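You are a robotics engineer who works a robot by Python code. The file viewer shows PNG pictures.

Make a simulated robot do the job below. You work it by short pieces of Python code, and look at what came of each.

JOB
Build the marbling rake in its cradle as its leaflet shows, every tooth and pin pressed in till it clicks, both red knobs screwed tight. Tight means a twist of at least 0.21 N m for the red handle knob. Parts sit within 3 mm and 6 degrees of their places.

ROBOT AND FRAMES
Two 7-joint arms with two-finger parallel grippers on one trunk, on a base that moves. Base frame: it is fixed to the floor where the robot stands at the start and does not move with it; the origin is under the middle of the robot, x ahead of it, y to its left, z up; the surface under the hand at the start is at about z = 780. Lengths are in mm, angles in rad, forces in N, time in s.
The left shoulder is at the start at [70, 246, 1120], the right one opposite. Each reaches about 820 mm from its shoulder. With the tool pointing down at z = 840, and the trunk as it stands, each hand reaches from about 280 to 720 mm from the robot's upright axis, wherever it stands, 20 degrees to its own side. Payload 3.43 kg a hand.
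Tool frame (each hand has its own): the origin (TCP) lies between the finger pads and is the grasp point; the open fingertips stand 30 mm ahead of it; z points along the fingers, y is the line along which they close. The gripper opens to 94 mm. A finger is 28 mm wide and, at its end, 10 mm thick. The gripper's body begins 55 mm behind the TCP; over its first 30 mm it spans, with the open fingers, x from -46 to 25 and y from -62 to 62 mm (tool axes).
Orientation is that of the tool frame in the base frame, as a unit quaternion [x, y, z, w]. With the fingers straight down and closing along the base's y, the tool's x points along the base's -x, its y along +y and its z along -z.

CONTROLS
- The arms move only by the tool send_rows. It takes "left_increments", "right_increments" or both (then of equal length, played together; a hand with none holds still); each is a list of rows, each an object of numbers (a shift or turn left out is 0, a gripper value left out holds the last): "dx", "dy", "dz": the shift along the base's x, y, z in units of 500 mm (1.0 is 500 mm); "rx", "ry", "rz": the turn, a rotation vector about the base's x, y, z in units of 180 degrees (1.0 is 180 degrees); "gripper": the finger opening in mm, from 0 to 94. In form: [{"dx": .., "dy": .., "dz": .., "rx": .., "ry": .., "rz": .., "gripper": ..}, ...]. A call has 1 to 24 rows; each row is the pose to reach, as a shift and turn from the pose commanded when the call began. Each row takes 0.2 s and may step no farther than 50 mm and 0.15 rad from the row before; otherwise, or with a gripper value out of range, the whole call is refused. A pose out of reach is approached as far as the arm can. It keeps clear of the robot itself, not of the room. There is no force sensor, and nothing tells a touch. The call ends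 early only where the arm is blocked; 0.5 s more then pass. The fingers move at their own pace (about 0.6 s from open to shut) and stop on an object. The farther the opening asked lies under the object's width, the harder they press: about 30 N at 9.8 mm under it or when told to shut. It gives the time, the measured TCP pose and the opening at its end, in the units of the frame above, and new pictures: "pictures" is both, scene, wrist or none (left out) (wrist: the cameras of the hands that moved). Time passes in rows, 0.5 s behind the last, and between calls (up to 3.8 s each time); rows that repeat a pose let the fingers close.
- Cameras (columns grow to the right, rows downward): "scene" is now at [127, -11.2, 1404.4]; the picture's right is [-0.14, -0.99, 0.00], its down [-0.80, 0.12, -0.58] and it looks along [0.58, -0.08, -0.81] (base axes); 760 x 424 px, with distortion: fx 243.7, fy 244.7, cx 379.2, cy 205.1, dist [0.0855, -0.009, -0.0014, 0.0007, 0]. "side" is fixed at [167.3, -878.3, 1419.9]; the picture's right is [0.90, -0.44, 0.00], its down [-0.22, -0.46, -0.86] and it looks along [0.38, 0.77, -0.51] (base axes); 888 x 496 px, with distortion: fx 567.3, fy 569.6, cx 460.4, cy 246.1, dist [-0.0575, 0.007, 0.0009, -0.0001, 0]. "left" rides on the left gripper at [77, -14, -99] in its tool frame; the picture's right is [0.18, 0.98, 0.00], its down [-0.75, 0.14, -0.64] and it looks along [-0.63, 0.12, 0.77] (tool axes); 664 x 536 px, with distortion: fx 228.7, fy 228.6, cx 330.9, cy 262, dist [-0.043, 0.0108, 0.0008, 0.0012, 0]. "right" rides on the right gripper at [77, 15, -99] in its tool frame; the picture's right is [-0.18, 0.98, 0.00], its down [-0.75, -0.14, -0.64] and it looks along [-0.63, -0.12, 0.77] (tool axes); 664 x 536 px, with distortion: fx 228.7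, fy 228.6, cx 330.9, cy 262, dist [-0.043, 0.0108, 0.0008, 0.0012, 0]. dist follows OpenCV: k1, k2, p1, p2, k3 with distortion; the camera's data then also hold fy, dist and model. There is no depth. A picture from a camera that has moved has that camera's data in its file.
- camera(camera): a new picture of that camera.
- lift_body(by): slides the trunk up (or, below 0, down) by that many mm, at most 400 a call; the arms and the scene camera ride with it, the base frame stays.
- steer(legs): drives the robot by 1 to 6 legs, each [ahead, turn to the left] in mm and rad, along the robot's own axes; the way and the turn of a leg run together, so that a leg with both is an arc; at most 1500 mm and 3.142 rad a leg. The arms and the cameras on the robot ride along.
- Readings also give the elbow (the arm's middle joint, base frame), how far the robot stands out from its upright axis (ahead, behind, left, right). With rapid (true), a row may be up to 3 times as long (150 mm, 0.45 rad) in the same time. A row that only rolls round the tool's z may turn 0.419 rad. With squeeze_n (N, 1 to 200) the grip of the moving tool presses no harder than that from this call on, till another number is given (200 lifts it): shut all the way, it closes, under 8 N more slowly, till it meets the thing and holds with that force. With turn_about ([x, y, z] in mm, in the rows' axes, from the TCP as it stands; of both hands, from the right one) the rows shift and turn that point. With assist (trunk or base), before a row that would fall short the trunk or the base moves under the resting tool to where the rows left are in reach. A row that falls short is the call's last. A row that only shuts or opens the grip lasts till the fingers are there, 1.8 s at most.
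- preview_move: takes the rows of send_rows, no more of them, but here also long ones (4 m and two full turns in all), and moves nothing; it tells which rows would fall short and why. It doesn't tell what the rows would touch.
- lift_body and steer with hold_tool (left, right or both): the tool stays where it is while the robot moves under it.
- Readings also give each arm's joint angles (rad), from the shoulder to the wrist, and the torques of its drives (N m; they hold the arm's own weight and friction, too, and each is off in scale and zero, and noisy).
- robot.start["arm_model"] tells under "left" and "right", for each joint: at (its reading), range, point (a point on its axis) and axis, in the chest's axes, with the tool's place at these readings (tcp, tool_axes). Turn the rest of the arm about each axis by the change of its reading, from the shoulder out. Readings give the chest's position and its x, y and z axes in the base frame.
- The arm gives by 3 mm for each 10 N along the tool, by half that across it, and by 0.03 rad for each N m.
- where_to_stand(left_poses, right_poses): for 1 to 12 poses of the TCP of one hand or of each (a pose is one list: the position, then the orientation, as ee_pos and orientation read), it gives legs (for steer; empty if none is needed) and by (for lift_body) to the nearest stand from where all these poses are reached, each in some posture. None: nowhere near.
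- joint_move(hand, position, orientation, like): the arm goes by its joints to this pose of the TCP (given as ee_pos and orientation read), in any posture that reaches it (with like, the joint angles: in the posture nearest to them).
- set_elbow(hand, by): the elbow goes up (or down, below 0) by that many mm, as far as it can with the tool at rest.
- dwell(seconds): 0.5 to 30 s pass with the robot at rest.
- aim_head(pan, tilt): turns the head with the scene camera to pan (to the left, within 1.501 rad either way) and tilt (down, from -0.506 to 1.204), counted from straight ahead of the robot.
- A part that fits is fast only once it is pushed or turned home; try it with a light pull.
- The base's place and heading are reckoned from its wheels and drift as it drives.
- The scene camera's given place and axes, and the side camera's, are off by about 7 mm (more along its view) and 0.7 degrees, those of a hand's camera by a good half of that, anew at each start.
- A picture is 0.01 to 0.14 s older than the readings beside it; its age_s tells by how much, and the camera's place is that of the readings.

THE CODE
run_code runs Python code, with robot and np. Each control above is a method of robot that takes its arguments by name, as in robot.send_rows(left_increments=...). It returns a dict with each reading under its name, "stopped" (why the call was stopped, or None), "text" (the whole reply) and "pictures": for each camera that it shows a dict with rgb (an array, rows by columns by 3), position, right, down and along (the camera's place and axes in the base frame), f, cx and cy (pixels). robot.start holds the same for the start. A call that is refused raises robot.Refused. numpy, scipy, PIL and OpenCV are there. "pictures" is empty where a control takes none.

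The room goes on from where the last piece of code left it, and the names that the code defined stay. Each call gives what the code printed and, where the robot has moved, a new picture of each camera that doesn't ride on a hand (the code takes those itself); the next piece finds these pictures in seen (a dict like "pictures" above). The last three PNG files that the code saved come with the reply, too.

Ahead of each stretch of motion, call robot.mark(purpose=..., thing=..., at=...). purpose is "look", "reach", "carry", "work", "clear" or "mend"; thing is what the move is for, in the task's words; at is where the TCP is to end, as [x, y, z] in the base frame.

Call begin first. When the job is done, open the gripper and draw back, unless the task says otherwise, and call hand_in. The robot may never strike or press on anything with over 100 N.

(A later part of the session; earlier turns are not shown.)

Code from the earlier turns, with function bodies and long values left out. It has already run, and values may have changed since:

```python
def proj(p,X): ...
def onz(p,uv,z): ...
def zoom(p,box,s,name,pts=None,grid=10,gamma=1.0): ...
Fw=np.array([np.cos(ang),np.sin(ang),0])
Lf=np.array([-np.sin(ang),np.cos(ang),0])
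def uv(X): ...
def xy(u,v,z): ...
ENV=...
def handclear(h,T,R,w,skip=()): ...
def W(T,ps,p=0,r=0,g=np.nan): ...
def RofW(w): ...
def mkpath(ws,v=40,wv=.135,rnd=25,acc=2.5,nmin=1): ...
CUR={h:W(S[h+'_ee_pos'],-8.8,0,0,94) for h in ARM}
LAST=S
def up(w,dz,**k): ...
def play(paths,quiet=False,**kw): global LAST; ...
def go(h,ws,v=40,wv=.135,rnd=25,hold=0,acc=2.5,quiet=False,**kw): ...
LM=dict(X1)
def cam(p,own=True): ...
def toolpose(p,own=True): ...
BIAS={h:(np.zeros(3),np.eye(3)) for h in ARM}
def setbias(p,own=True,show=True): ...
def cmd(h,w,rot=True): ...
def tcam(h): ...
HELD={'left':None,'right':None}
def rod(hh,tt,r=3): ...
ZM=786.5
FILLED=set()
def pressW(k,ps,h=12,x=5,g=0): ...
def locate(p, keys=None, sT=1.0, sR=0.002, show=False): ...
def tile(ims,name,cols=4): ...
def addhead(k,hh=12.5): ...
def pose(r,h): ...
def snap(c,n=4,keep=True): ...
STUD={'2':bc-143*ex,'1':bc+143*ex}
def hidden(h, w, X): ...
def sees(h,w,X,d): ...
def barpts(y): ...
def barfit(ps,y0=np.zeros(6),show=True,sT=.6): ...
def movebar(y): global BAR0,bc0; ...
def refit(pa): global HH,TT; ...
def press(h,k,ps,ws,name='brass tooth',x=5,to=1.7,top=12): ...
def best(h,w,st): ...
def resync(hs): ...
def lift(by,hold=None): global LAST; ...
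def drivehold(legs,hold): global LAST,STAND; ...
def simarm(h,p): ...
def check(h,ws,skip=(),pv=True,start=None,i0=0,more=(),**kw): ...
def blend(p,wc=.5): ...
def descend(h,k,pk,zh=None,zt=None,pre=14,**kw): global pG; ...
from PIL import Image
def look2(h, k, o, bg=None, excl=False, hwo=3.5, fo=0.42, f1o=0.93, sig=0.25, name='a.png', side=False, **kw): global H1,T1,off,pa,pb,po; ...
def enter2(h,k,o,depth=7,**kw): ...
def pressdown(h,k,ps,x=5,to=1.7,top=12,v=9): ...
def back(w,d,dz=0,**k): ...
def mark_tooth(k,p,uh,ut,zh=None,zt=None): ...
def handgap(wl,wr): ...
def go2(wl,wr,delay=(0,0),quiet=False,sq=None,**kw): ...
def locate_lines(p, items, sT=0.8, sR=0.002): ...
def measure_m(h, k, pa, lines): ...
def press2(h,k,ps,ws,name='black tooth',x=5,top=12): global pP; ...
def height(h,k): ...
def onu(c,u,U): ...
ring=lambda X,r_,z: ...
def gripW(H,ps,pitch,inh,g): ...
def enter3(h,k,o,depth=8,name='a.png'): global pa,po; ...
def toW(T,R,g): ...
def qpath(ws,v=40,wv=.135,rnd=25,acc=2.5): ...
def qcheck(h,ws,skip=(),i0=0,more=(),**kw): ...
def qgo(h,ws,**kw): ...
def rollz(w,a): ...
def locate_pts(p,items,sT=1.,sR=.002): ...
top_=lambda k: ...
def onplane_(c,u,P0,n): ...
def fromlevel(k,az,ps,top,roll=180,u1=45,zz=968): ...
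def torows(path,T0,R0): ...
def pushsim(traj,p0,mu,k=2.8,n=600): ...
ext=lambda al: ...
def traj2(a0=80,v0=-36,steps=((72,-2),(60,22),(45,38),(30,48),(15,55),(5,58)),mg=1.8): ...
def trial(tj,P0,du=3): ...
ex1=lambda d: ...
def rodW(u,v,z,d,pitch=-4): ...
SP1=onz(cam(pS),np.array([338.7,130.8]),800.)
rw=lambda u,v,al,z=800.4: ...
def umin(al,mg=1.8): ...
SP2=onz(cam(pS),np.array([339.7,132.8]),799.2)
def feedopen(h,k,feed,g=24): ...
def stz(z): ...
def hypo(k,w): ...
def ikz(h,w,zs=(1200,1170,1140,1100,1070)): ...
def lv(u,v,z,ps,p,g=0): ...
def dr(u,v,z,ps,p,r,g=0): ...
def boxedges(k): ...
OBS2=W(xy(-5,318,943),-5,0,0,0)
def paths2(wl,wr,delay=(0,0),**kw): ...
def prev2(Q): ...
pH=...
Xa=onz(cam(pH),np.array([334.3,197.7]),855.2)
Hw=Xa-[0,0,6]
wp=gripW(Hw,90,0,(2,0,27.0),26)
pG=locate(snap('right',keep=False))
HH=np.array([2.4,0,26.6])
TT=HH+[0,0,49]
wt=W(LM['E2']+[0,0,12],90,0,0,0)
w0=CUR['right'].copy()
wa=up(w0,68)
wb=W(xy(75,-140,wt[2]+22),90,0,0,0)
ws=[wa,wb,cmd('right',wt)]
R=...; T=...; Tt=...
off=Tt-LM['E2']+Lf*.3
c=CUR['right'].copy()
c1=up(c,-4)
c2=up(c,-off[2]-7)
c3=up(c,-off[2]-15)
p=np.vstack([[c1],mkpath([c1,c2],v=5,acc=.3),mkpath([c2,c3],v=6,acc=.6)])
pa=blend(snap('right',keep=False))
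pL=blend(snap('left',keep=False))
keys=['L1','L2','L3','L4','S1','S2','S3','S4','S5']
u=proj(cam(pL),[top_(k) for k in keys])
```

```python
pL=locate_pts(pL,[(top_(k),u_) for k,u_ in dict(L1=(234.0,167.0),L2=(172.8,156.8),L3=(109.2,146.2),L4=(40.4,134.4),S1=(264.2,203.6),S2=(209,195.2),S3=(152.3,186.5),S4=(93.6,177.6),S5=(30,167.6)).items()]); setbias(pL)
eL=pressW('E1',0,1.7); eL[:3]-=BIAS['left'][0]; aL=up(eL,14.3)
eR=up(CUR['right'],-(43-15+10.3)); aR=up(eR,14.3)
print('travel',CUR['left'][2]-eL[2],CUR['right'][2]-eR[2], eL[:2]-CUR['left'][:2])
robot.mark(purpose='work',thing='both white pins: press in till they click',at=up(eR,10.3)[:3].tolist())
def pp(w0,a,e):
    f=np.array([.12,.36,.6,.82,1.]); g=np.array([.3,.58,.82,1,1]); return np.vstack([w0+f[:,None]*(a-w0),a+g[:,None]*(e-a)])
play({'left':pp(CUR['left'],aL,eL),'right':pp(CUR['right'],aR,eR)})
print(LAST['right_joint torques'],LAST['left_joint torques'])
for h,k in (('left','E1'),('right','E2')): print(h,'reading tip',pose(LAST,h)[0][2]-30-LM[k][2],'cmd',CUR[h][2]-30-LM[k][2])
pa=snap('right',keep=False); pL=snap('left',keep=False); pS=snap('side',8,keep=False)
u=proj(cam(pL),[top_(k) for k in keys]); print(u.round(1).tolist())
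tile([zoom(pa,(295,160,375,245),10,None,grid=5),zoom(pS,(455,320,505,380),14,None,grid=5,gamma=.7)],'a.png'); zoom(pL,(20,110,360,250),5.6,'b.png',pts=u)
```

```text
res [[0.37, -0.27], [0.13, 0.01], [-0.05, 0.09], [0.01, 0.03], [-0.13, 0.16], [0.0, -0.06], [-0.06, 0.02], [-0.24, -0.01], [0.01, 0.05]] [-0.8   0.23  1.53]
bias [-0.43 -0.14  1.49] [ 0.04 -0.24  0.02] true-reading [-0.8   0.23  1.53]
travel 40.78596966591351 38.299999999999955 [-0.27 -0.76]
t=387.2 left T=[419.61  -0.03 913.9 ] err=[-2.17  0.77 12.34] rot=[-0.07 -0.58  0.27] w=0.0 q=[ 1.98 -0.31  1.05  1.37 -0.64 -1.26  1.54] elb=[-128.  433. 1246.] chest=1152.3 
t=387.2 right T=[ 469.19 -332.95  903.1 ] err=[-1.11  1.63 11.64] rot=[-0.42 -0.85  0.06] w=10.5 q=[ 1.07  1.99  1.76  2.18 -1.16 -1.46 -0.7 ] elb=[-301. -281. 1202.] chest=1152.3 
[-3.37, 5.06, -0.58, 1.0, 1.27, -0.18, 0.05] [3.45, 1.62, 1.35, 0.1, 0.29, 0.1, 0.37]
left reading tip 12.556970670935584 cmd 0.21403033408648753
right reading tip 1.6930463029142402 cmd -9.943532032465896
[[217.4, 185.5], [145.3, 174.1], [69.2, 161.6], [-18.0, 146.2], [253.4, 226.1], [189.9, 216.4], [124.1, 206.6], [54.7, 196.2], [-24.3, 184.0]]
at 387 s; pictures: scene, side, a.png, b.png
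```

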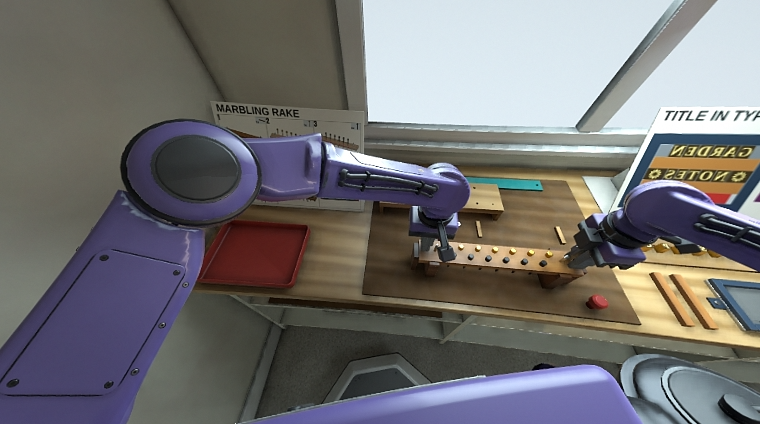

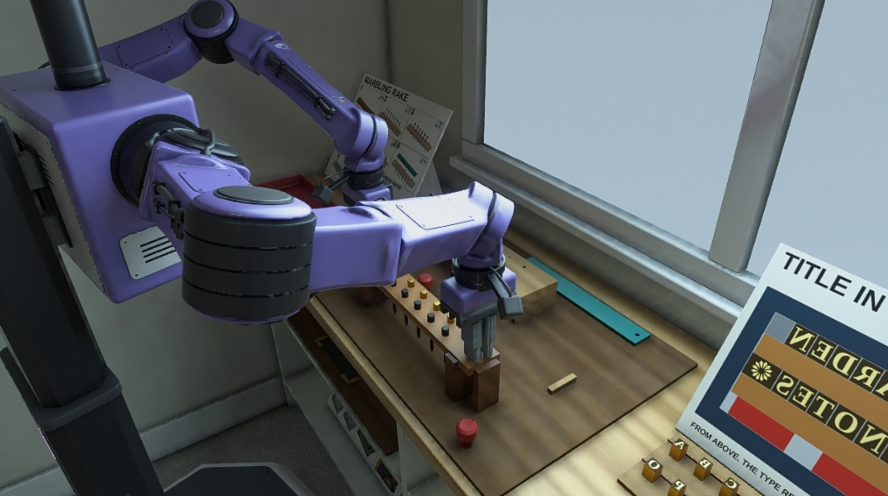

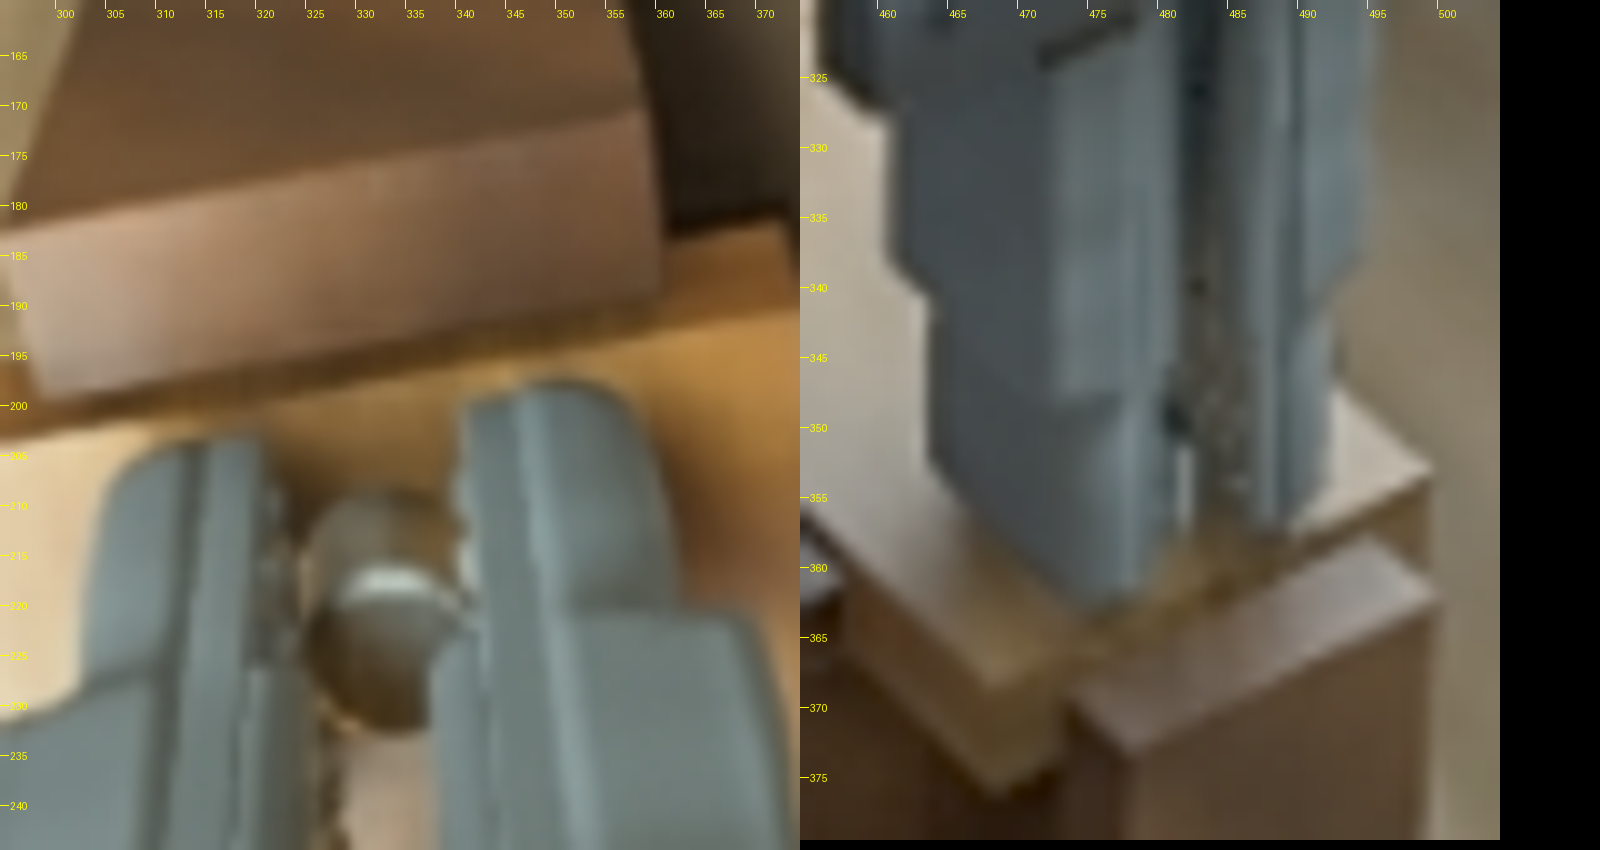

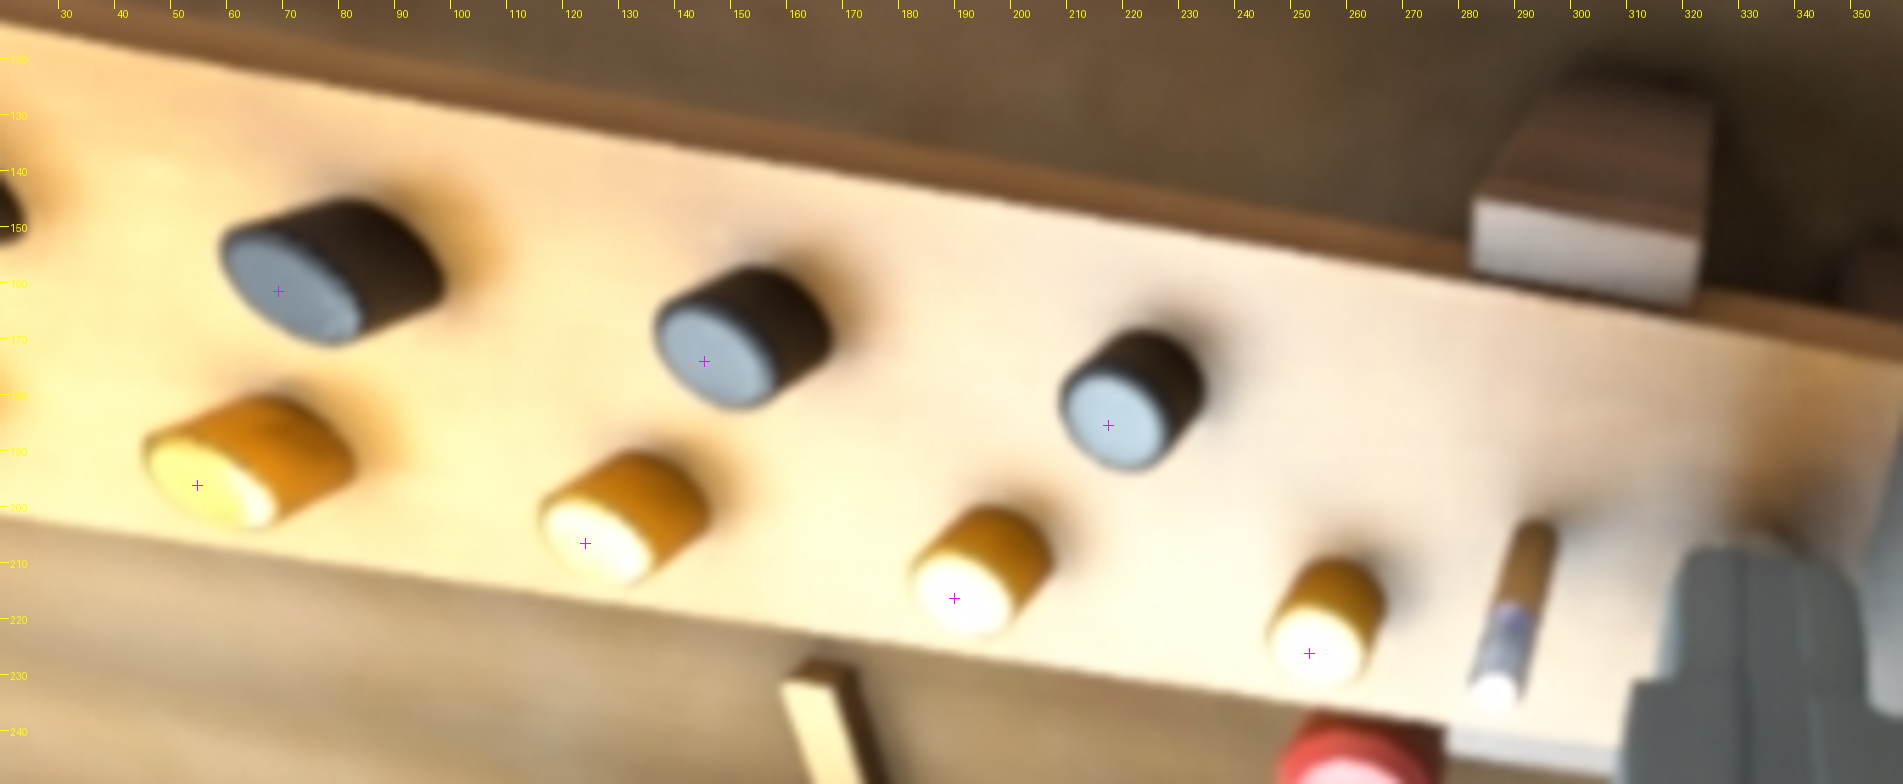

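```python
pL=locate_pts(pL,[(top_(k),u_) for k,u_ in dict(L1=(218.3,185.3),L2=(146.8,174.1),L3=(71.0,161.4),S1=(254.4,225.9),S2=(191.0,216.2),S3=(125.6,206.3),S4=(56.8,195.9)).items()])
T,R=toolpose(pL); print('left tip',T+R@[5,0,30]-LM['E1'])
pc=snap('scene',12,keep=False); pa=snap('right',keep=False)
# the left hand and pin seen by the head camera
u=proj(cam(pc),[LM['E1'],LM['E1']+[0,0,12]]); print(u)
zoom(pc,(410,230,460,275),20,'a.png',pts=u,gamma=.8,grid=5)
zoom(pL,(305,190,365,230),20,'b.png',pts=proj(cam(pL),[LM['E1']-Fw*5.5+[0,0,z] for z in (0,2)]),grid=5)
```

```text
res [[0.25, 0.08], [-0.07, -0.16], [0.12, 0.11], [-0.15, -0.07], [-0.01, -0.06], [-0.03, 0.03], [-0.16, 0.07]] [-0.01 -0.38  0.52]
left tip [-1.42  0.44 13.03]
[[423.75 249.29]
 [424.43 247.1 ]]
at 387 s; pictures: a.png, b.png
```

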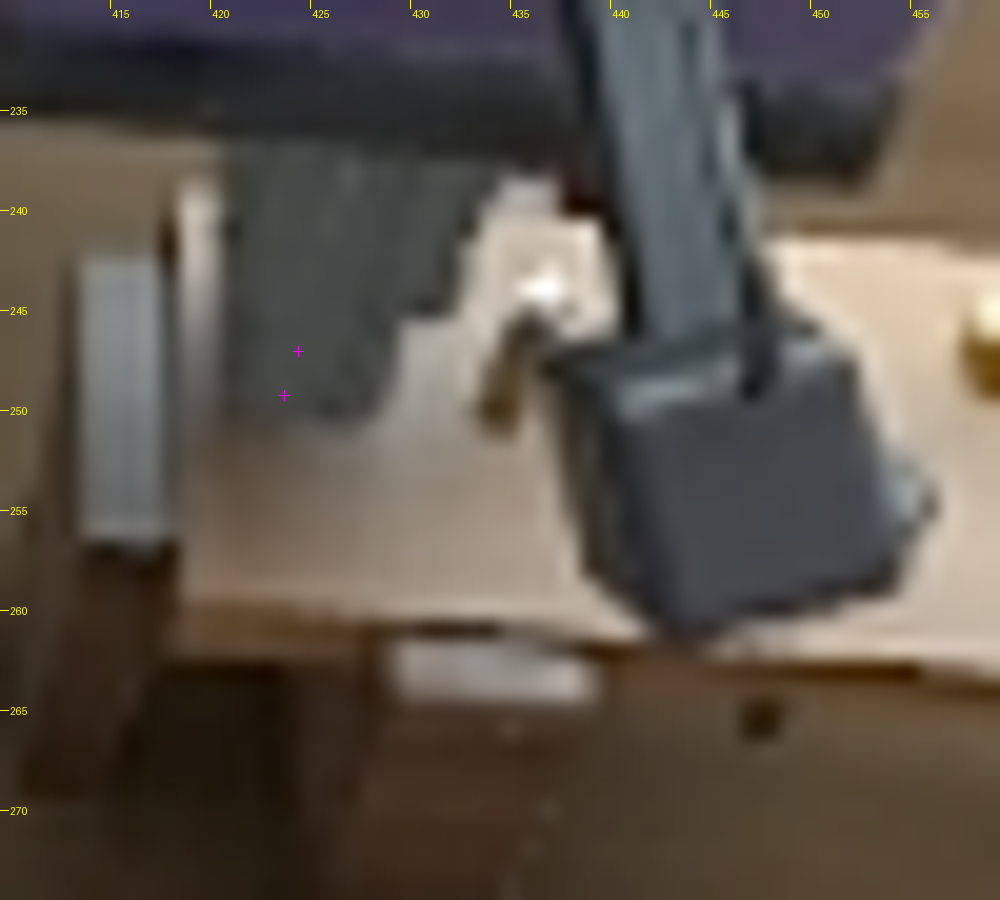

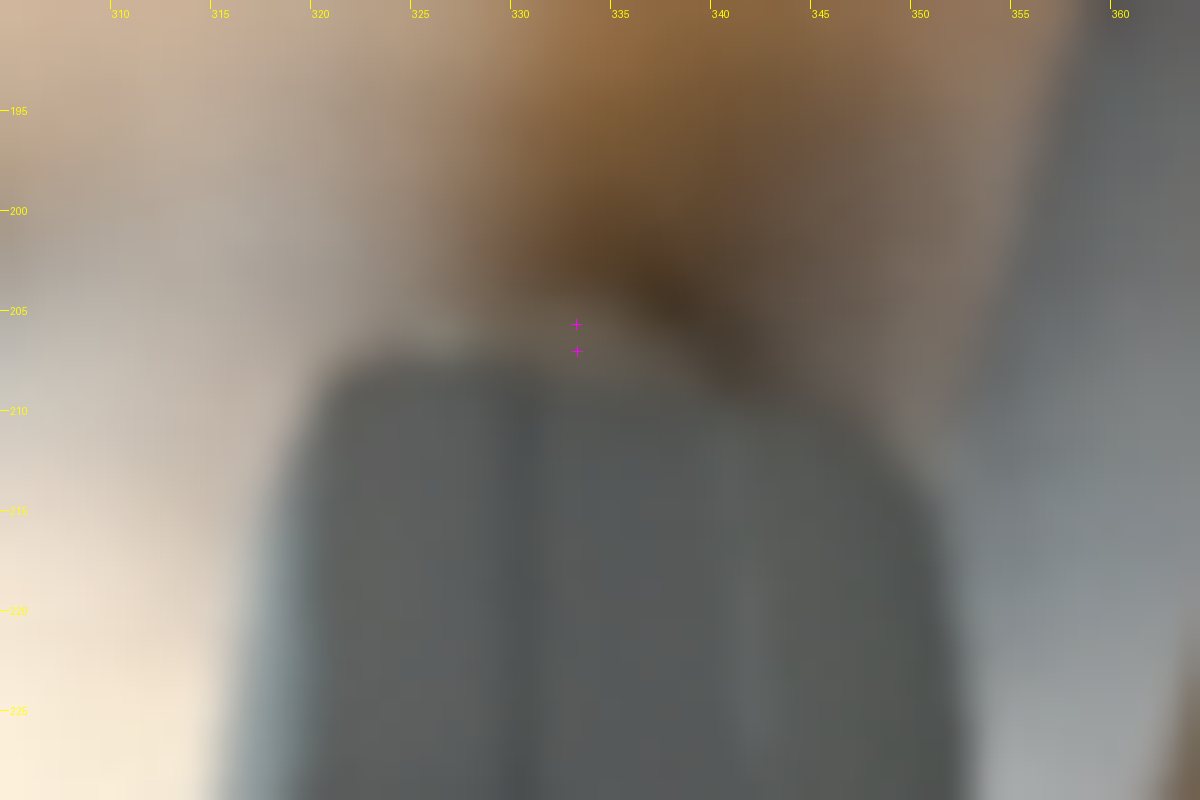

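```python
pL0=snap('left',8,keep=False); pa0=snap('right',8,keep=False)
play({'left':np.array([up(CUR['left'],-2),up(CUR['left'],-3.3)]),'right':np.array([up(CUR['right'],-1),up(CUR['right'],-1.5)])})
pL1=snap('left',8,keep=False); pa1=snap('right',8,keep=False)
import cv2
def track(p0,p1,pts,win=9):
    g0=cv2.cvtColor(p0['rgb'],cv2.COLOR_RGB2GRAY); g1=cv2.cvtColor(p1['rgb'],cv2.COLOR_RGB2GRAY)
    q,s,e=cv2.calcOpticalFlowPyrLK(g0,g1,np.float32(pts).reshape(-1,1,2),None,winSize=(2*win+1,2*win+1),maxLevel=1); return q.reshape(-1,2)
D=dict(L1=(218.3,185.3),L2=(146.8,174.1),L3=(71.0,161.4),S1=(254.4,225.9),S2=(191.0,216.2),S3=(125.6,206.3),S4=(56.8,195.9))
q=track(pL0,pL1,list(D.values()),14); print((q-np.array(list(D.values()))).round(2).tolist())
pL1=locate_pts(pL1,[(top_(k),u_) for k,u_ in zip(D,q)]); T,R=toolpose(pL1); print('left tip',T+R@[5,0,30]-LM['E1'])
for h,k in (('left','E1'),('right','E2')): print(h,'reading tip',pose(LAST,h)[0][2]-30-LM[k][2],'cmd',CUR[h][2]-30-LM[k][2])
print(LAST['right_joint torques'],LAST['left_joint torques'])
tile([zoom(p,(295,160,375,245),8,None,grid=5) for p in (pa0,pa1)],'a.png')
```

```text
t=387.8 left T=[419.41   0.07 913.9 ] err=[-2.37  0.87 15.64] rot=[-0.18 -0.59  0.27] w=0.0 q=[ 1.98 -0.31  1.05  1.37 -0.64 -1.26  1.54] elb=[-128.  433. 1246.] chest=1152.4 
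t=387.8 right T=[ 469.09 -332.95  903.  ] err=[-1.21  1.62 13.04] rot=[-0.33 -0.92  0.06] w=10.5 q=[ 1.07  1.99  1.75  2.17 -1.15 -1.45 -0.71] elb=[-301. -281. 1202.] chest=1152.4 
[[-0.03, 0.14], [0.04, 0.1], [0.17, 0.08], [-0.07, 0.1], [-0.03, 0.05], [0.06, 0.01], [0.19, -0.03]]
res [[0.22, 0.06], [-0.08, -0.19], [0.14, 0.07], [-0.16, -0.04], [-0.01, -0.03], [-0.03, 0.05], [-0.13, 0.08]] [ 0.11 -0.4   0.38]
left tip [-1.5   0.46 12.89]
left reading tip 12.556970670935584 cmd -3.085969665913467
right reading tip 1.5930463029142174 cmd -11.443532032465896
[-2.93, 4.39, -1.32, 0.42, 0.59, -0.32, 0.04] [0.77, -0.09, -0.29, 0.6, 0.16, 0.17, 0.36]
at 388 s; pictures: scene, side, a.png
```

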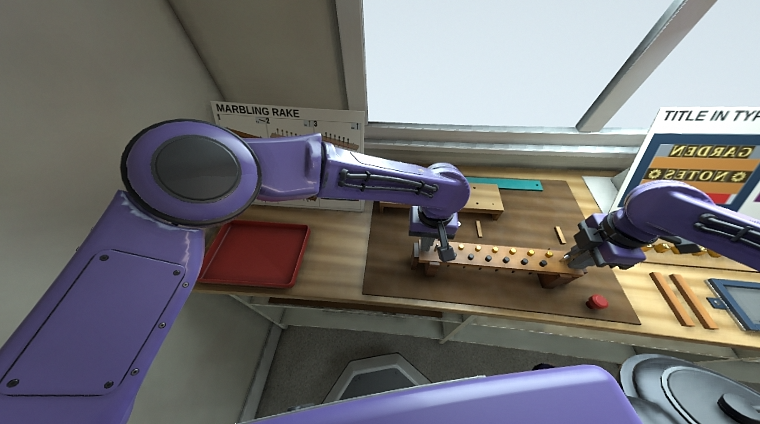

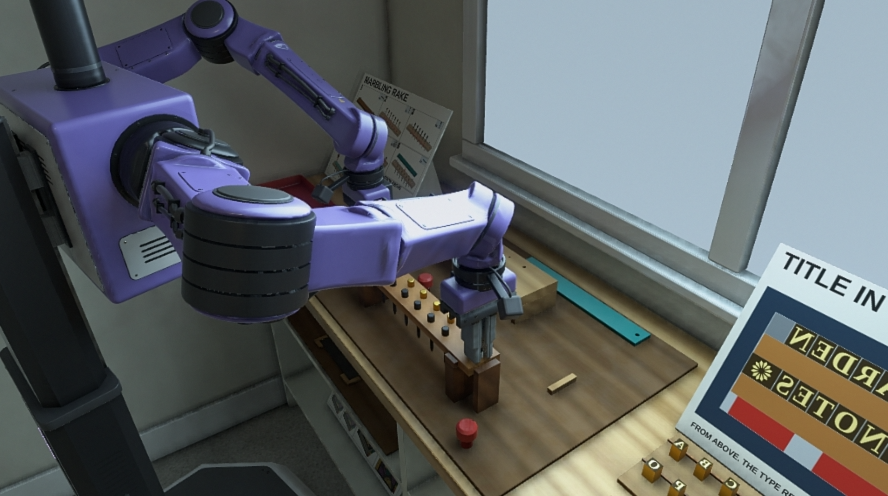

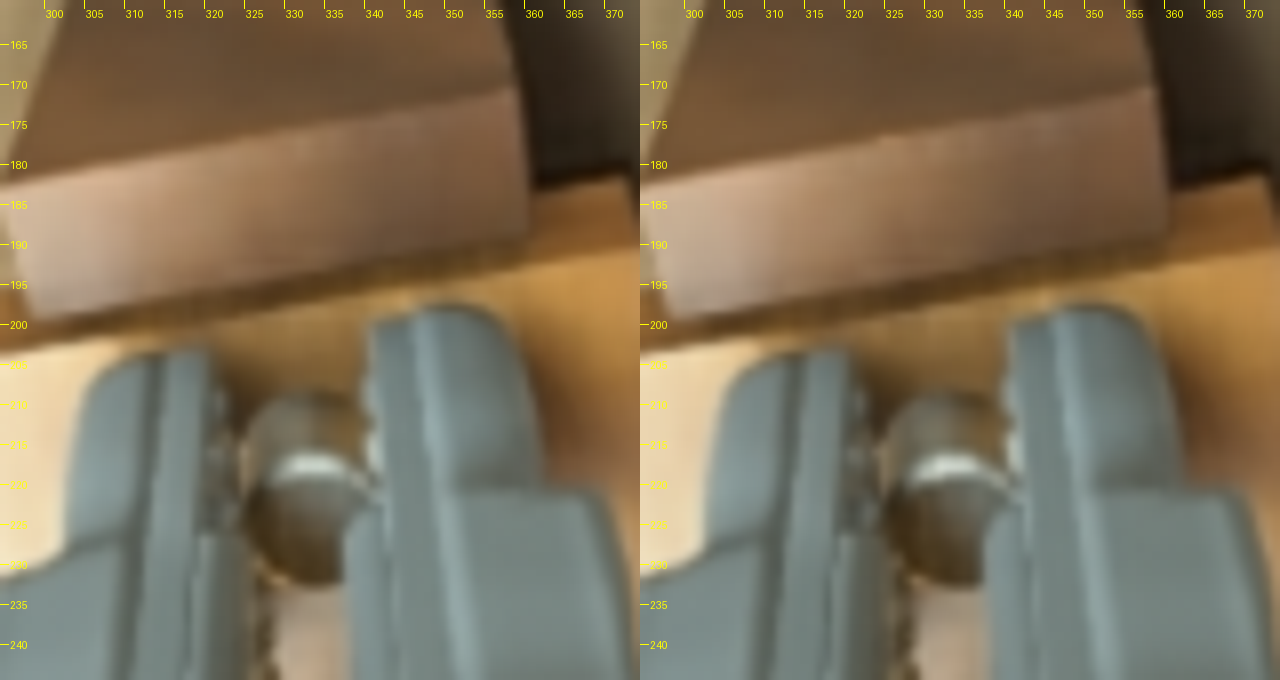

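```python
robot.mark(purpose='clear',thing='white pins',at=up(CUR['right'],45)[:3].tolist())
L0,R0=CUR['left'].copy(),CUR['right'].copy()
pl_=np.array([up(L0,6),up(L0,12),up(L0,16),up(L0,19),up(L0,21),up(L0,23)]); pr_=np.array([up(R0,3),up(R0,7),up(R0,9.5),up(R0,9.5,g=26),up(R0,9.5,g=26),up(R0,9.5,g=26)])
play({'left':pl_,'right':pr_}); HELD['right']=None; FILLED.add('E2'); addhead('E1'); addhead('E2')
pa=snap('right',keep=False); pS=snap('side',8,keep=False); pL=snap('left',keep=False)
tile([zoom(pa,(295,180,375,250),8,None,grid=5),zoom(pS,(455,320,505,380),10,None,grid=5,gamma=.7),zoom(pL,(280,170,360,240),8,None)],'a.png')
print(SP1,SP2,uv(SP1),uv(SP2),{k:uv(v) for k,v in STUD.items()})
```

```text
t=389.5 left T=[420.72  -1.52 921.2 ] err=[-1.05 -0.72 -0.06] rot=[ 0.25 -0.21  0.04] w=0.0 q=[ 2.   -0.29  1.07  1.39 -0.63 -1.29  1.55] elb=[-130.  434. 1251.] chest=1151.3 
t=389.5 right T=[ 471.31 -335.13  903.2 ] err=[ 1.01 -0.55  3.74] rot=[ 0.15  0.17 -0.03] w=25.7 q=[ 1.08  1.99  1.76  2.18 -1.13 -1.47 -0.71] elb=[-302. -281. 1200.] chest=1151.3 
[565.13 -92.18 800.  ] [705.02  -7.11 799.2 ] [133.81  52.97 800.  ] [285.06 115.64 799.2 ] {'2': array([   3.16, -147.14,  871.4 ]), '1': array([  0.88, 138.86, 871.35])}
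at 390 s; pictures: scene, side, a.png
```

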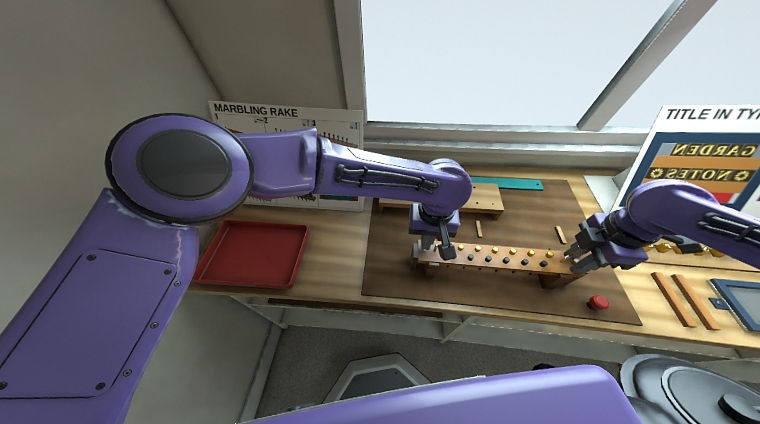

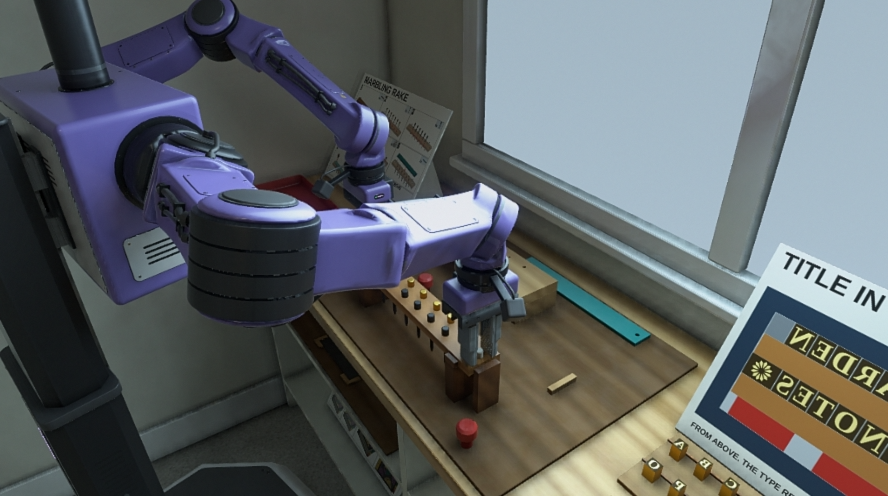

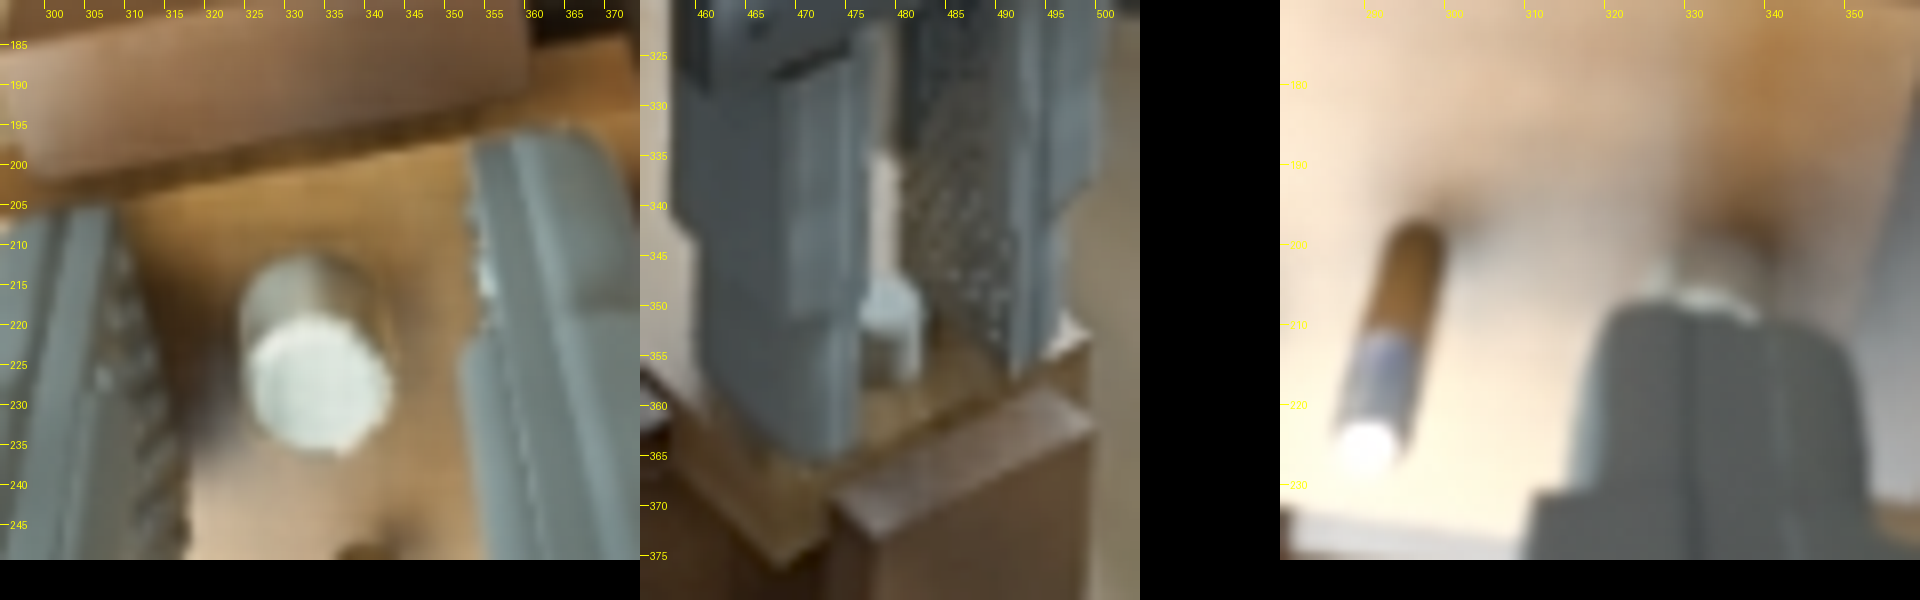

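```python
BIAS['right']=(np.array([.6,0,2.2]),np.eye(3))
Hs=SP1.copy(); Hs[2]=ZM+6.25; wp=gripW(Hs,5,0,(2,0,28.25),30); wh=up(wp,45)
print(handclear('right',wp[:3],RofW(wp),30,('SP1',)))
robot.mark(purpose='reach',thing='first grey spacer',at=wp[:3].tolist())
wr=[up(CUR['right'],48),W(xy(95,-20,940),30,0,0,30),cmd('right',up(wh,22)),cmd('right',wh)]
wl=[up(CUR['left'],18),OBS2]
Q=paths2(wl,wr,(0,0),rnd=18)
if check('right',wr,i0=2,rnd=18,more=[cmd('right',wp)]) and check('left',wl,i0=1,rnd=18) and prev2(Q):
    play(Q)
    pH=locate(snap('right',keep=False)); print(pH['obs'].keys()); setbias(pH)
    u=proj(cam(pH),[SP1*[1,1,0]+[0,0,ZM+12.5],SP1*[1,1,0]+[0,0,ZM]]); print(u)
    zoom(pH,(300,155,370,225),12,'a.png',pts=u,gamma=.9,grid=5)
    Image.fromarray(pH['rgb']).resize((1328,1072),Image.BICUBIC).crop((0,0,1328,700)).save('b.png')
```

```text
((np.float64(8.5), 'rack'), (np.float64(30.7), 'hS2'))
16 rows; fingers 9.6 rack @14; body 68.2 hS2 @15 arm 102 q [ 0.98  1.07  2.01  1.81 -1.26 -1.88  1.43] True OK
7 rows; fingers 25.3 hE1 @1; body 90.8 stud1 @1 arm 149 q [ 2.11  0.19  1.    1.82 -0.76 -1.24  1.37] True OK
both: OK gap 184.6
t=393.4 left T=[386.9  148.84 944.4 ] err=[-0.51  0.35  1.4 ] rot=[0.11 0.   0.22] w=0.0 q=[ 2.12  0.18  1.    1.83 -0.75 -1.24  1.38] elb=[-157.  571. 1289.] chest=1148.5 
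t=393.4 right T=[566.55 -91.95 865.8 ] err=[ 0.08 -0.24  2.  ] rot=[ 0.    0.   -0.01] w=29.8 q=[ 0.99  1.08  2.    1.81 -1.25 -1.88  1.43] elb=[ -93. -195. 1071.] chest=1148.5 
dict_keys(['F1', 'F2', 'F3', 'F6', 'F8', 'B1', 'B2', 'T2'])
bias [0.52 0.26 1.56] [ 0.03 -0.11  0.09] true-reading [ 0.44  0.51 -0.44]
[[333.04 194.25]
 [332.9  187.76]]
at 393 s; pictures: scene, side, a.png, b.png
```

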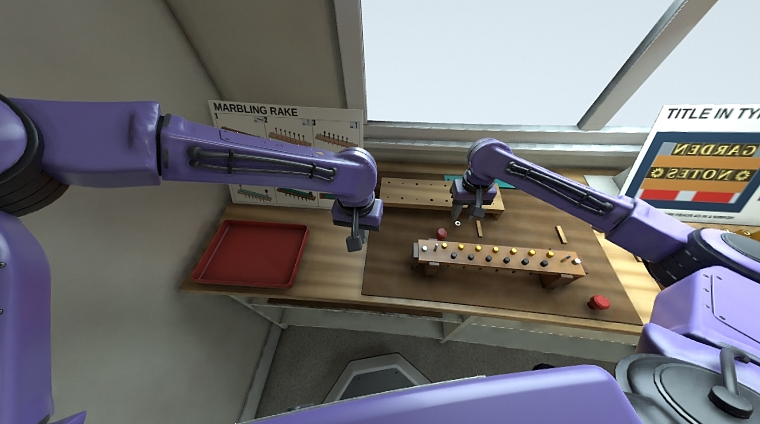

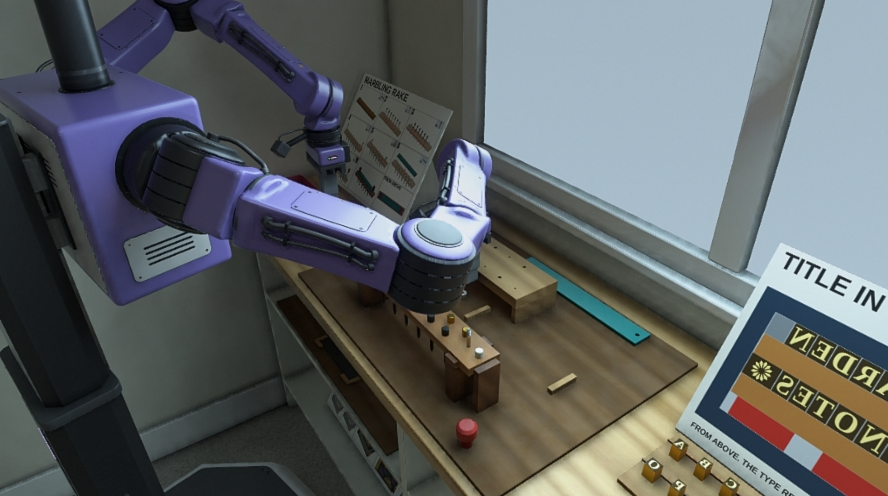

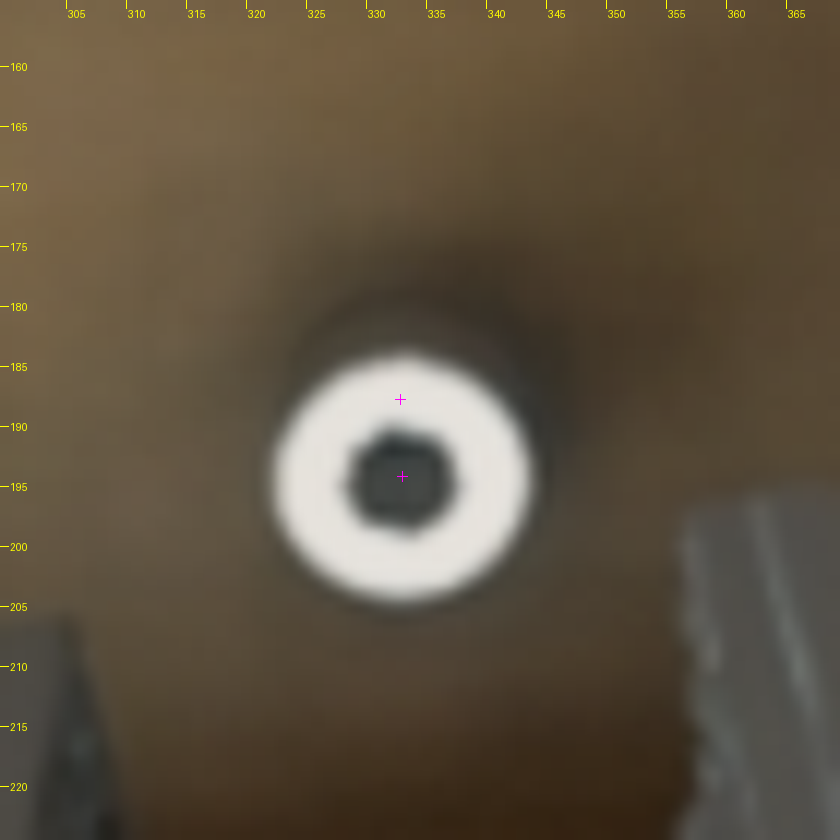

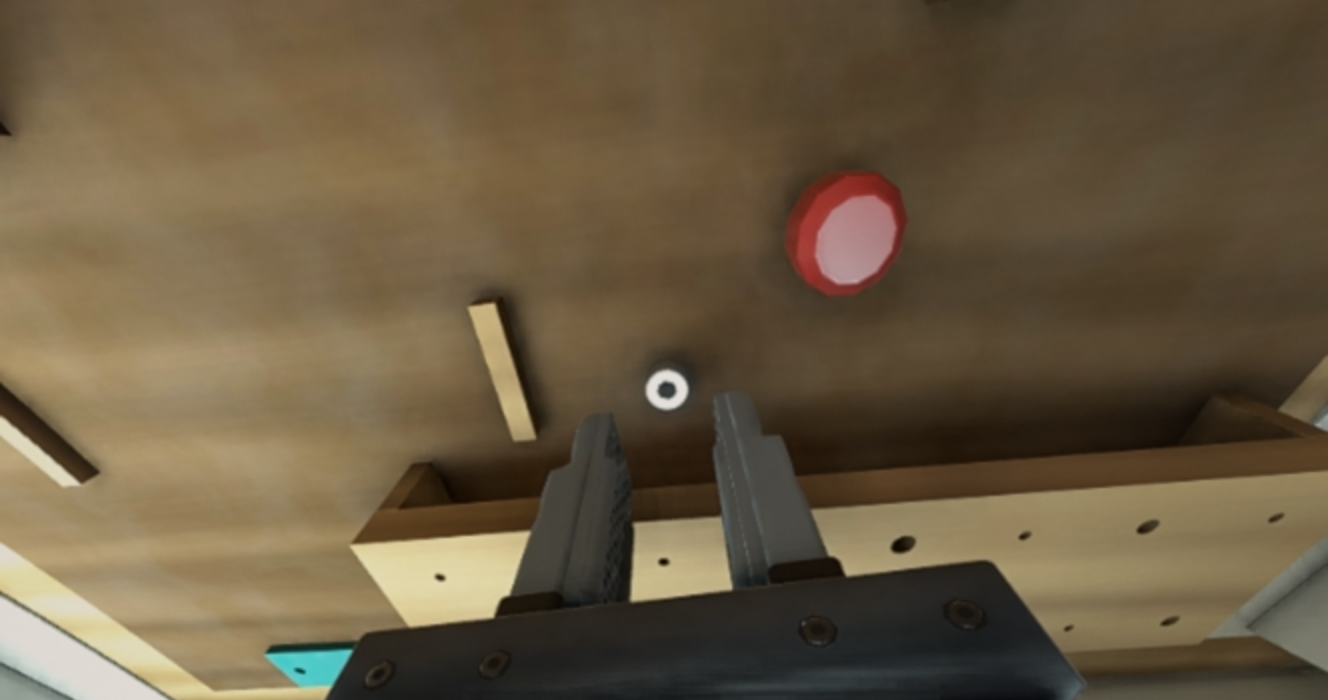

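```python
Xa=onz(cam(pH),np.array([333.0,194.3]),ZM+12.5); print(uv(Xa))
Hs=Xa-[0,0,6.25]; wp=gripW(Hs,5,0,(3,0,28.25),30); c=cmd('right',wp)
p=mkpath([CUR['right'],c],v=20,acc=2); c2=c.copy(); c2[6]=0
play({'right':np.vstack([p,[c],[c2]*4])},squeeze_n=15)
pG=locate(snap('right',keep=False)); 
if pG.get('n',0)<4: pG=blend(pG)
T,R=toolpose(pG); print(pG['obs'].keys(),R.T@(Hs-T))
zoom(pG,(295,180,375,250),12,'a.png',pts=proj(cam(pG),[Xa,Xa-[0,0,12.5]]),gamma=.7,grid=5)
```

```text
[133.85  52.94 799.  ]
t=396.5 right T=[567.25 -91.64 822.  ] err=[-0.32  0.12  2.56] rot=[0.01 0.   0.08] w=14.9 q=[ 0.91  1.04  2.    1.75 -1.37 -1.77  1.36] elb=[ -94. -191. 1055.] chest=1151.6 
dict_keys(['F2', 'F3', 'B1', 'B2', 'T2']) [ 3.93  0.07 28.7 ]
at 397 s; pictures: scene, side, a.png
```

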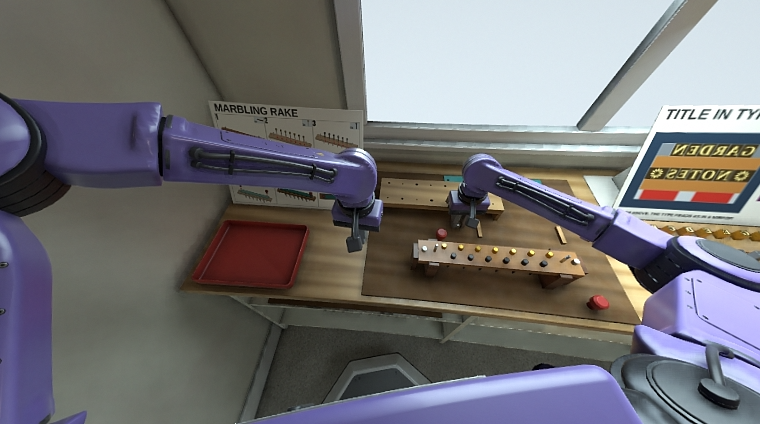

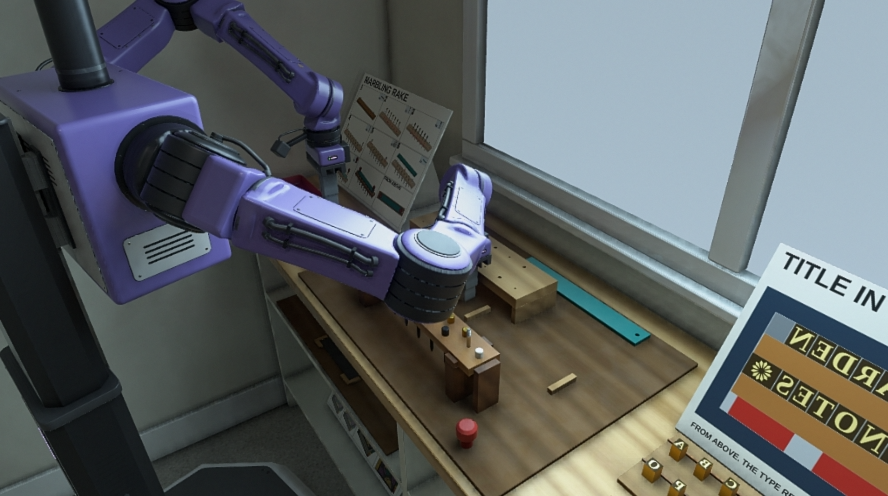

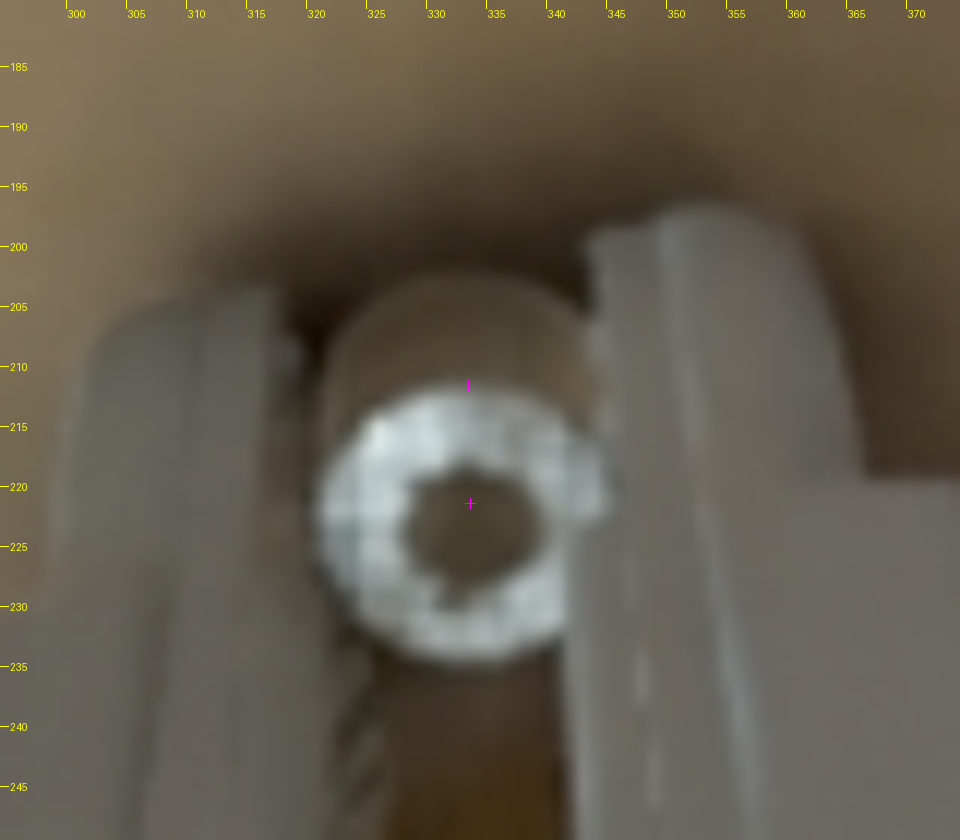

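```python
tc=tcam('right'); 
def intool(px,z,h='right'): return onz(tcam(h),np.array(px,float),z)
Tp=intool((333.6,223.2),22.2); print(Tp)
HH=np.array([Tp[0],0,22.2]); TT=HH+[0,0,12.5]
HELD['right']=np.array([np.r_[HH+[0,0,z]+7.5*np.array([np.cos(a),np.sin(a),0]),0] for z in (0,12.5) for a in np.arange(8)*np.pi/4]); ENV.pop('SP1')
BIAS['right']=(np.array([.6,.3,2.3]),np.eye(3))
wt=W(STUD['1']+[0,0,32+6],5,0,0,0); wt[:3]-=RofW(wt)@TT
robot.mark(purpose='carry',thing='first grey spacer onto the left stud',at=up(wt,-32)[:3].tolist())
w0=CUR['right'].copy(); wa=up(w0,80); wa[:3]-=Fw*12; wb=cmd('right',up(wt,14)); wb[:2]=wb[:2]*.72+w0[:2]*.28
ws=[wa,wb,cmd('right',wt)]
if check('right',ws,i0=1,rnd=20,v=38):
    print(handgap(CUR['left'],wt))
    go('right',ws,rnd=20,v=38)
    pa=locate(snap('right',8,keep=False)); po=locate(snap('left',8,keep=False)); print(pa['obs'].keys(),po['obs'].keys())
    keys=['L1','L2','L3','L4','S1','S2','S3','S4','E1']
    T,R=toolpose(pa); print('bottom-stud',T+R@TT-STUD['1'])
    u=proj(cam(pa),[top_(k) for k in keys]); print(dict(zip(keys,u.round(1).tolist())))
    zoom(pa,(120,130,400,270),6.5,'a.png',pts=np.vstack([u,proj(cam(pa),[STUD['1'],STUD['1']+[0,0,22]])]))
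    u=proj(cam(po),[top_(k) for k in keys]); print(dict(zip(keys,u.round(1).tolist())))
    zoom(po,(0,150,170,250),10,'b.png',pts=np.vstack([u,proj(cam(po),[STUD['1'],STUD['1']+[0,0,32],T+R@TT,T+R@HH])]),grid=5)
```

```text
[ 2.87 -0.19 22.2 ]
9 rows; fingers 8.6 stud1 @8; body 53.8 hS2 @1 held [5, 24, 31, 55, 46, 37, 21, 6, 4] arm 81 q [ 1.16  1.04  1.92  2.28 -1.01 -2.1   2.06] True OK
69.1
t=398.9 right T=[423.99 -27.99 945.8 ] err=[ 1.18 -0.73  4.05] rot=[ 0.    0.   -0.01] w=14.9 q=[ 1.17  1.05  1.92  2.28 -1.   -2.1   2.05] elb=[ -77. -187. 1095.] chest=1152.2 
dict_keys([]) dict_keys(['F5', 'F6', 'F7', 'F8', 'B7', 'T2'])
bottom-stud [ 0.58 -1.03 39.75]
{'L1': [274.3, 184.9], 'L2': [221.7, 190.8], 'L3': [171.9, 196.4], 'L4': [124.7, 201.9], 'S1': [306.8, 212.0], 'S2': [257.3, 216.6], 'S3': [210.0, 221.2], 'S4': [165.0, 225.8], 'E1': [370.1, 191.5]}
{'L1': [14.3, 172.1], 'L2': [-56.5, 164.8], 'L3': [-147.5, 153.4], 'L4': [-276.5, 135.2], 'S1': [67.7, 206.6], 'S2': [11.2, 202.0], 'S3': [-52.9, 196.3], 'S4': [-132.5, 188.5], 'E1': [126.0, 196.8]}
at 399 s; pictures: scene, side, a.png, b.png
```

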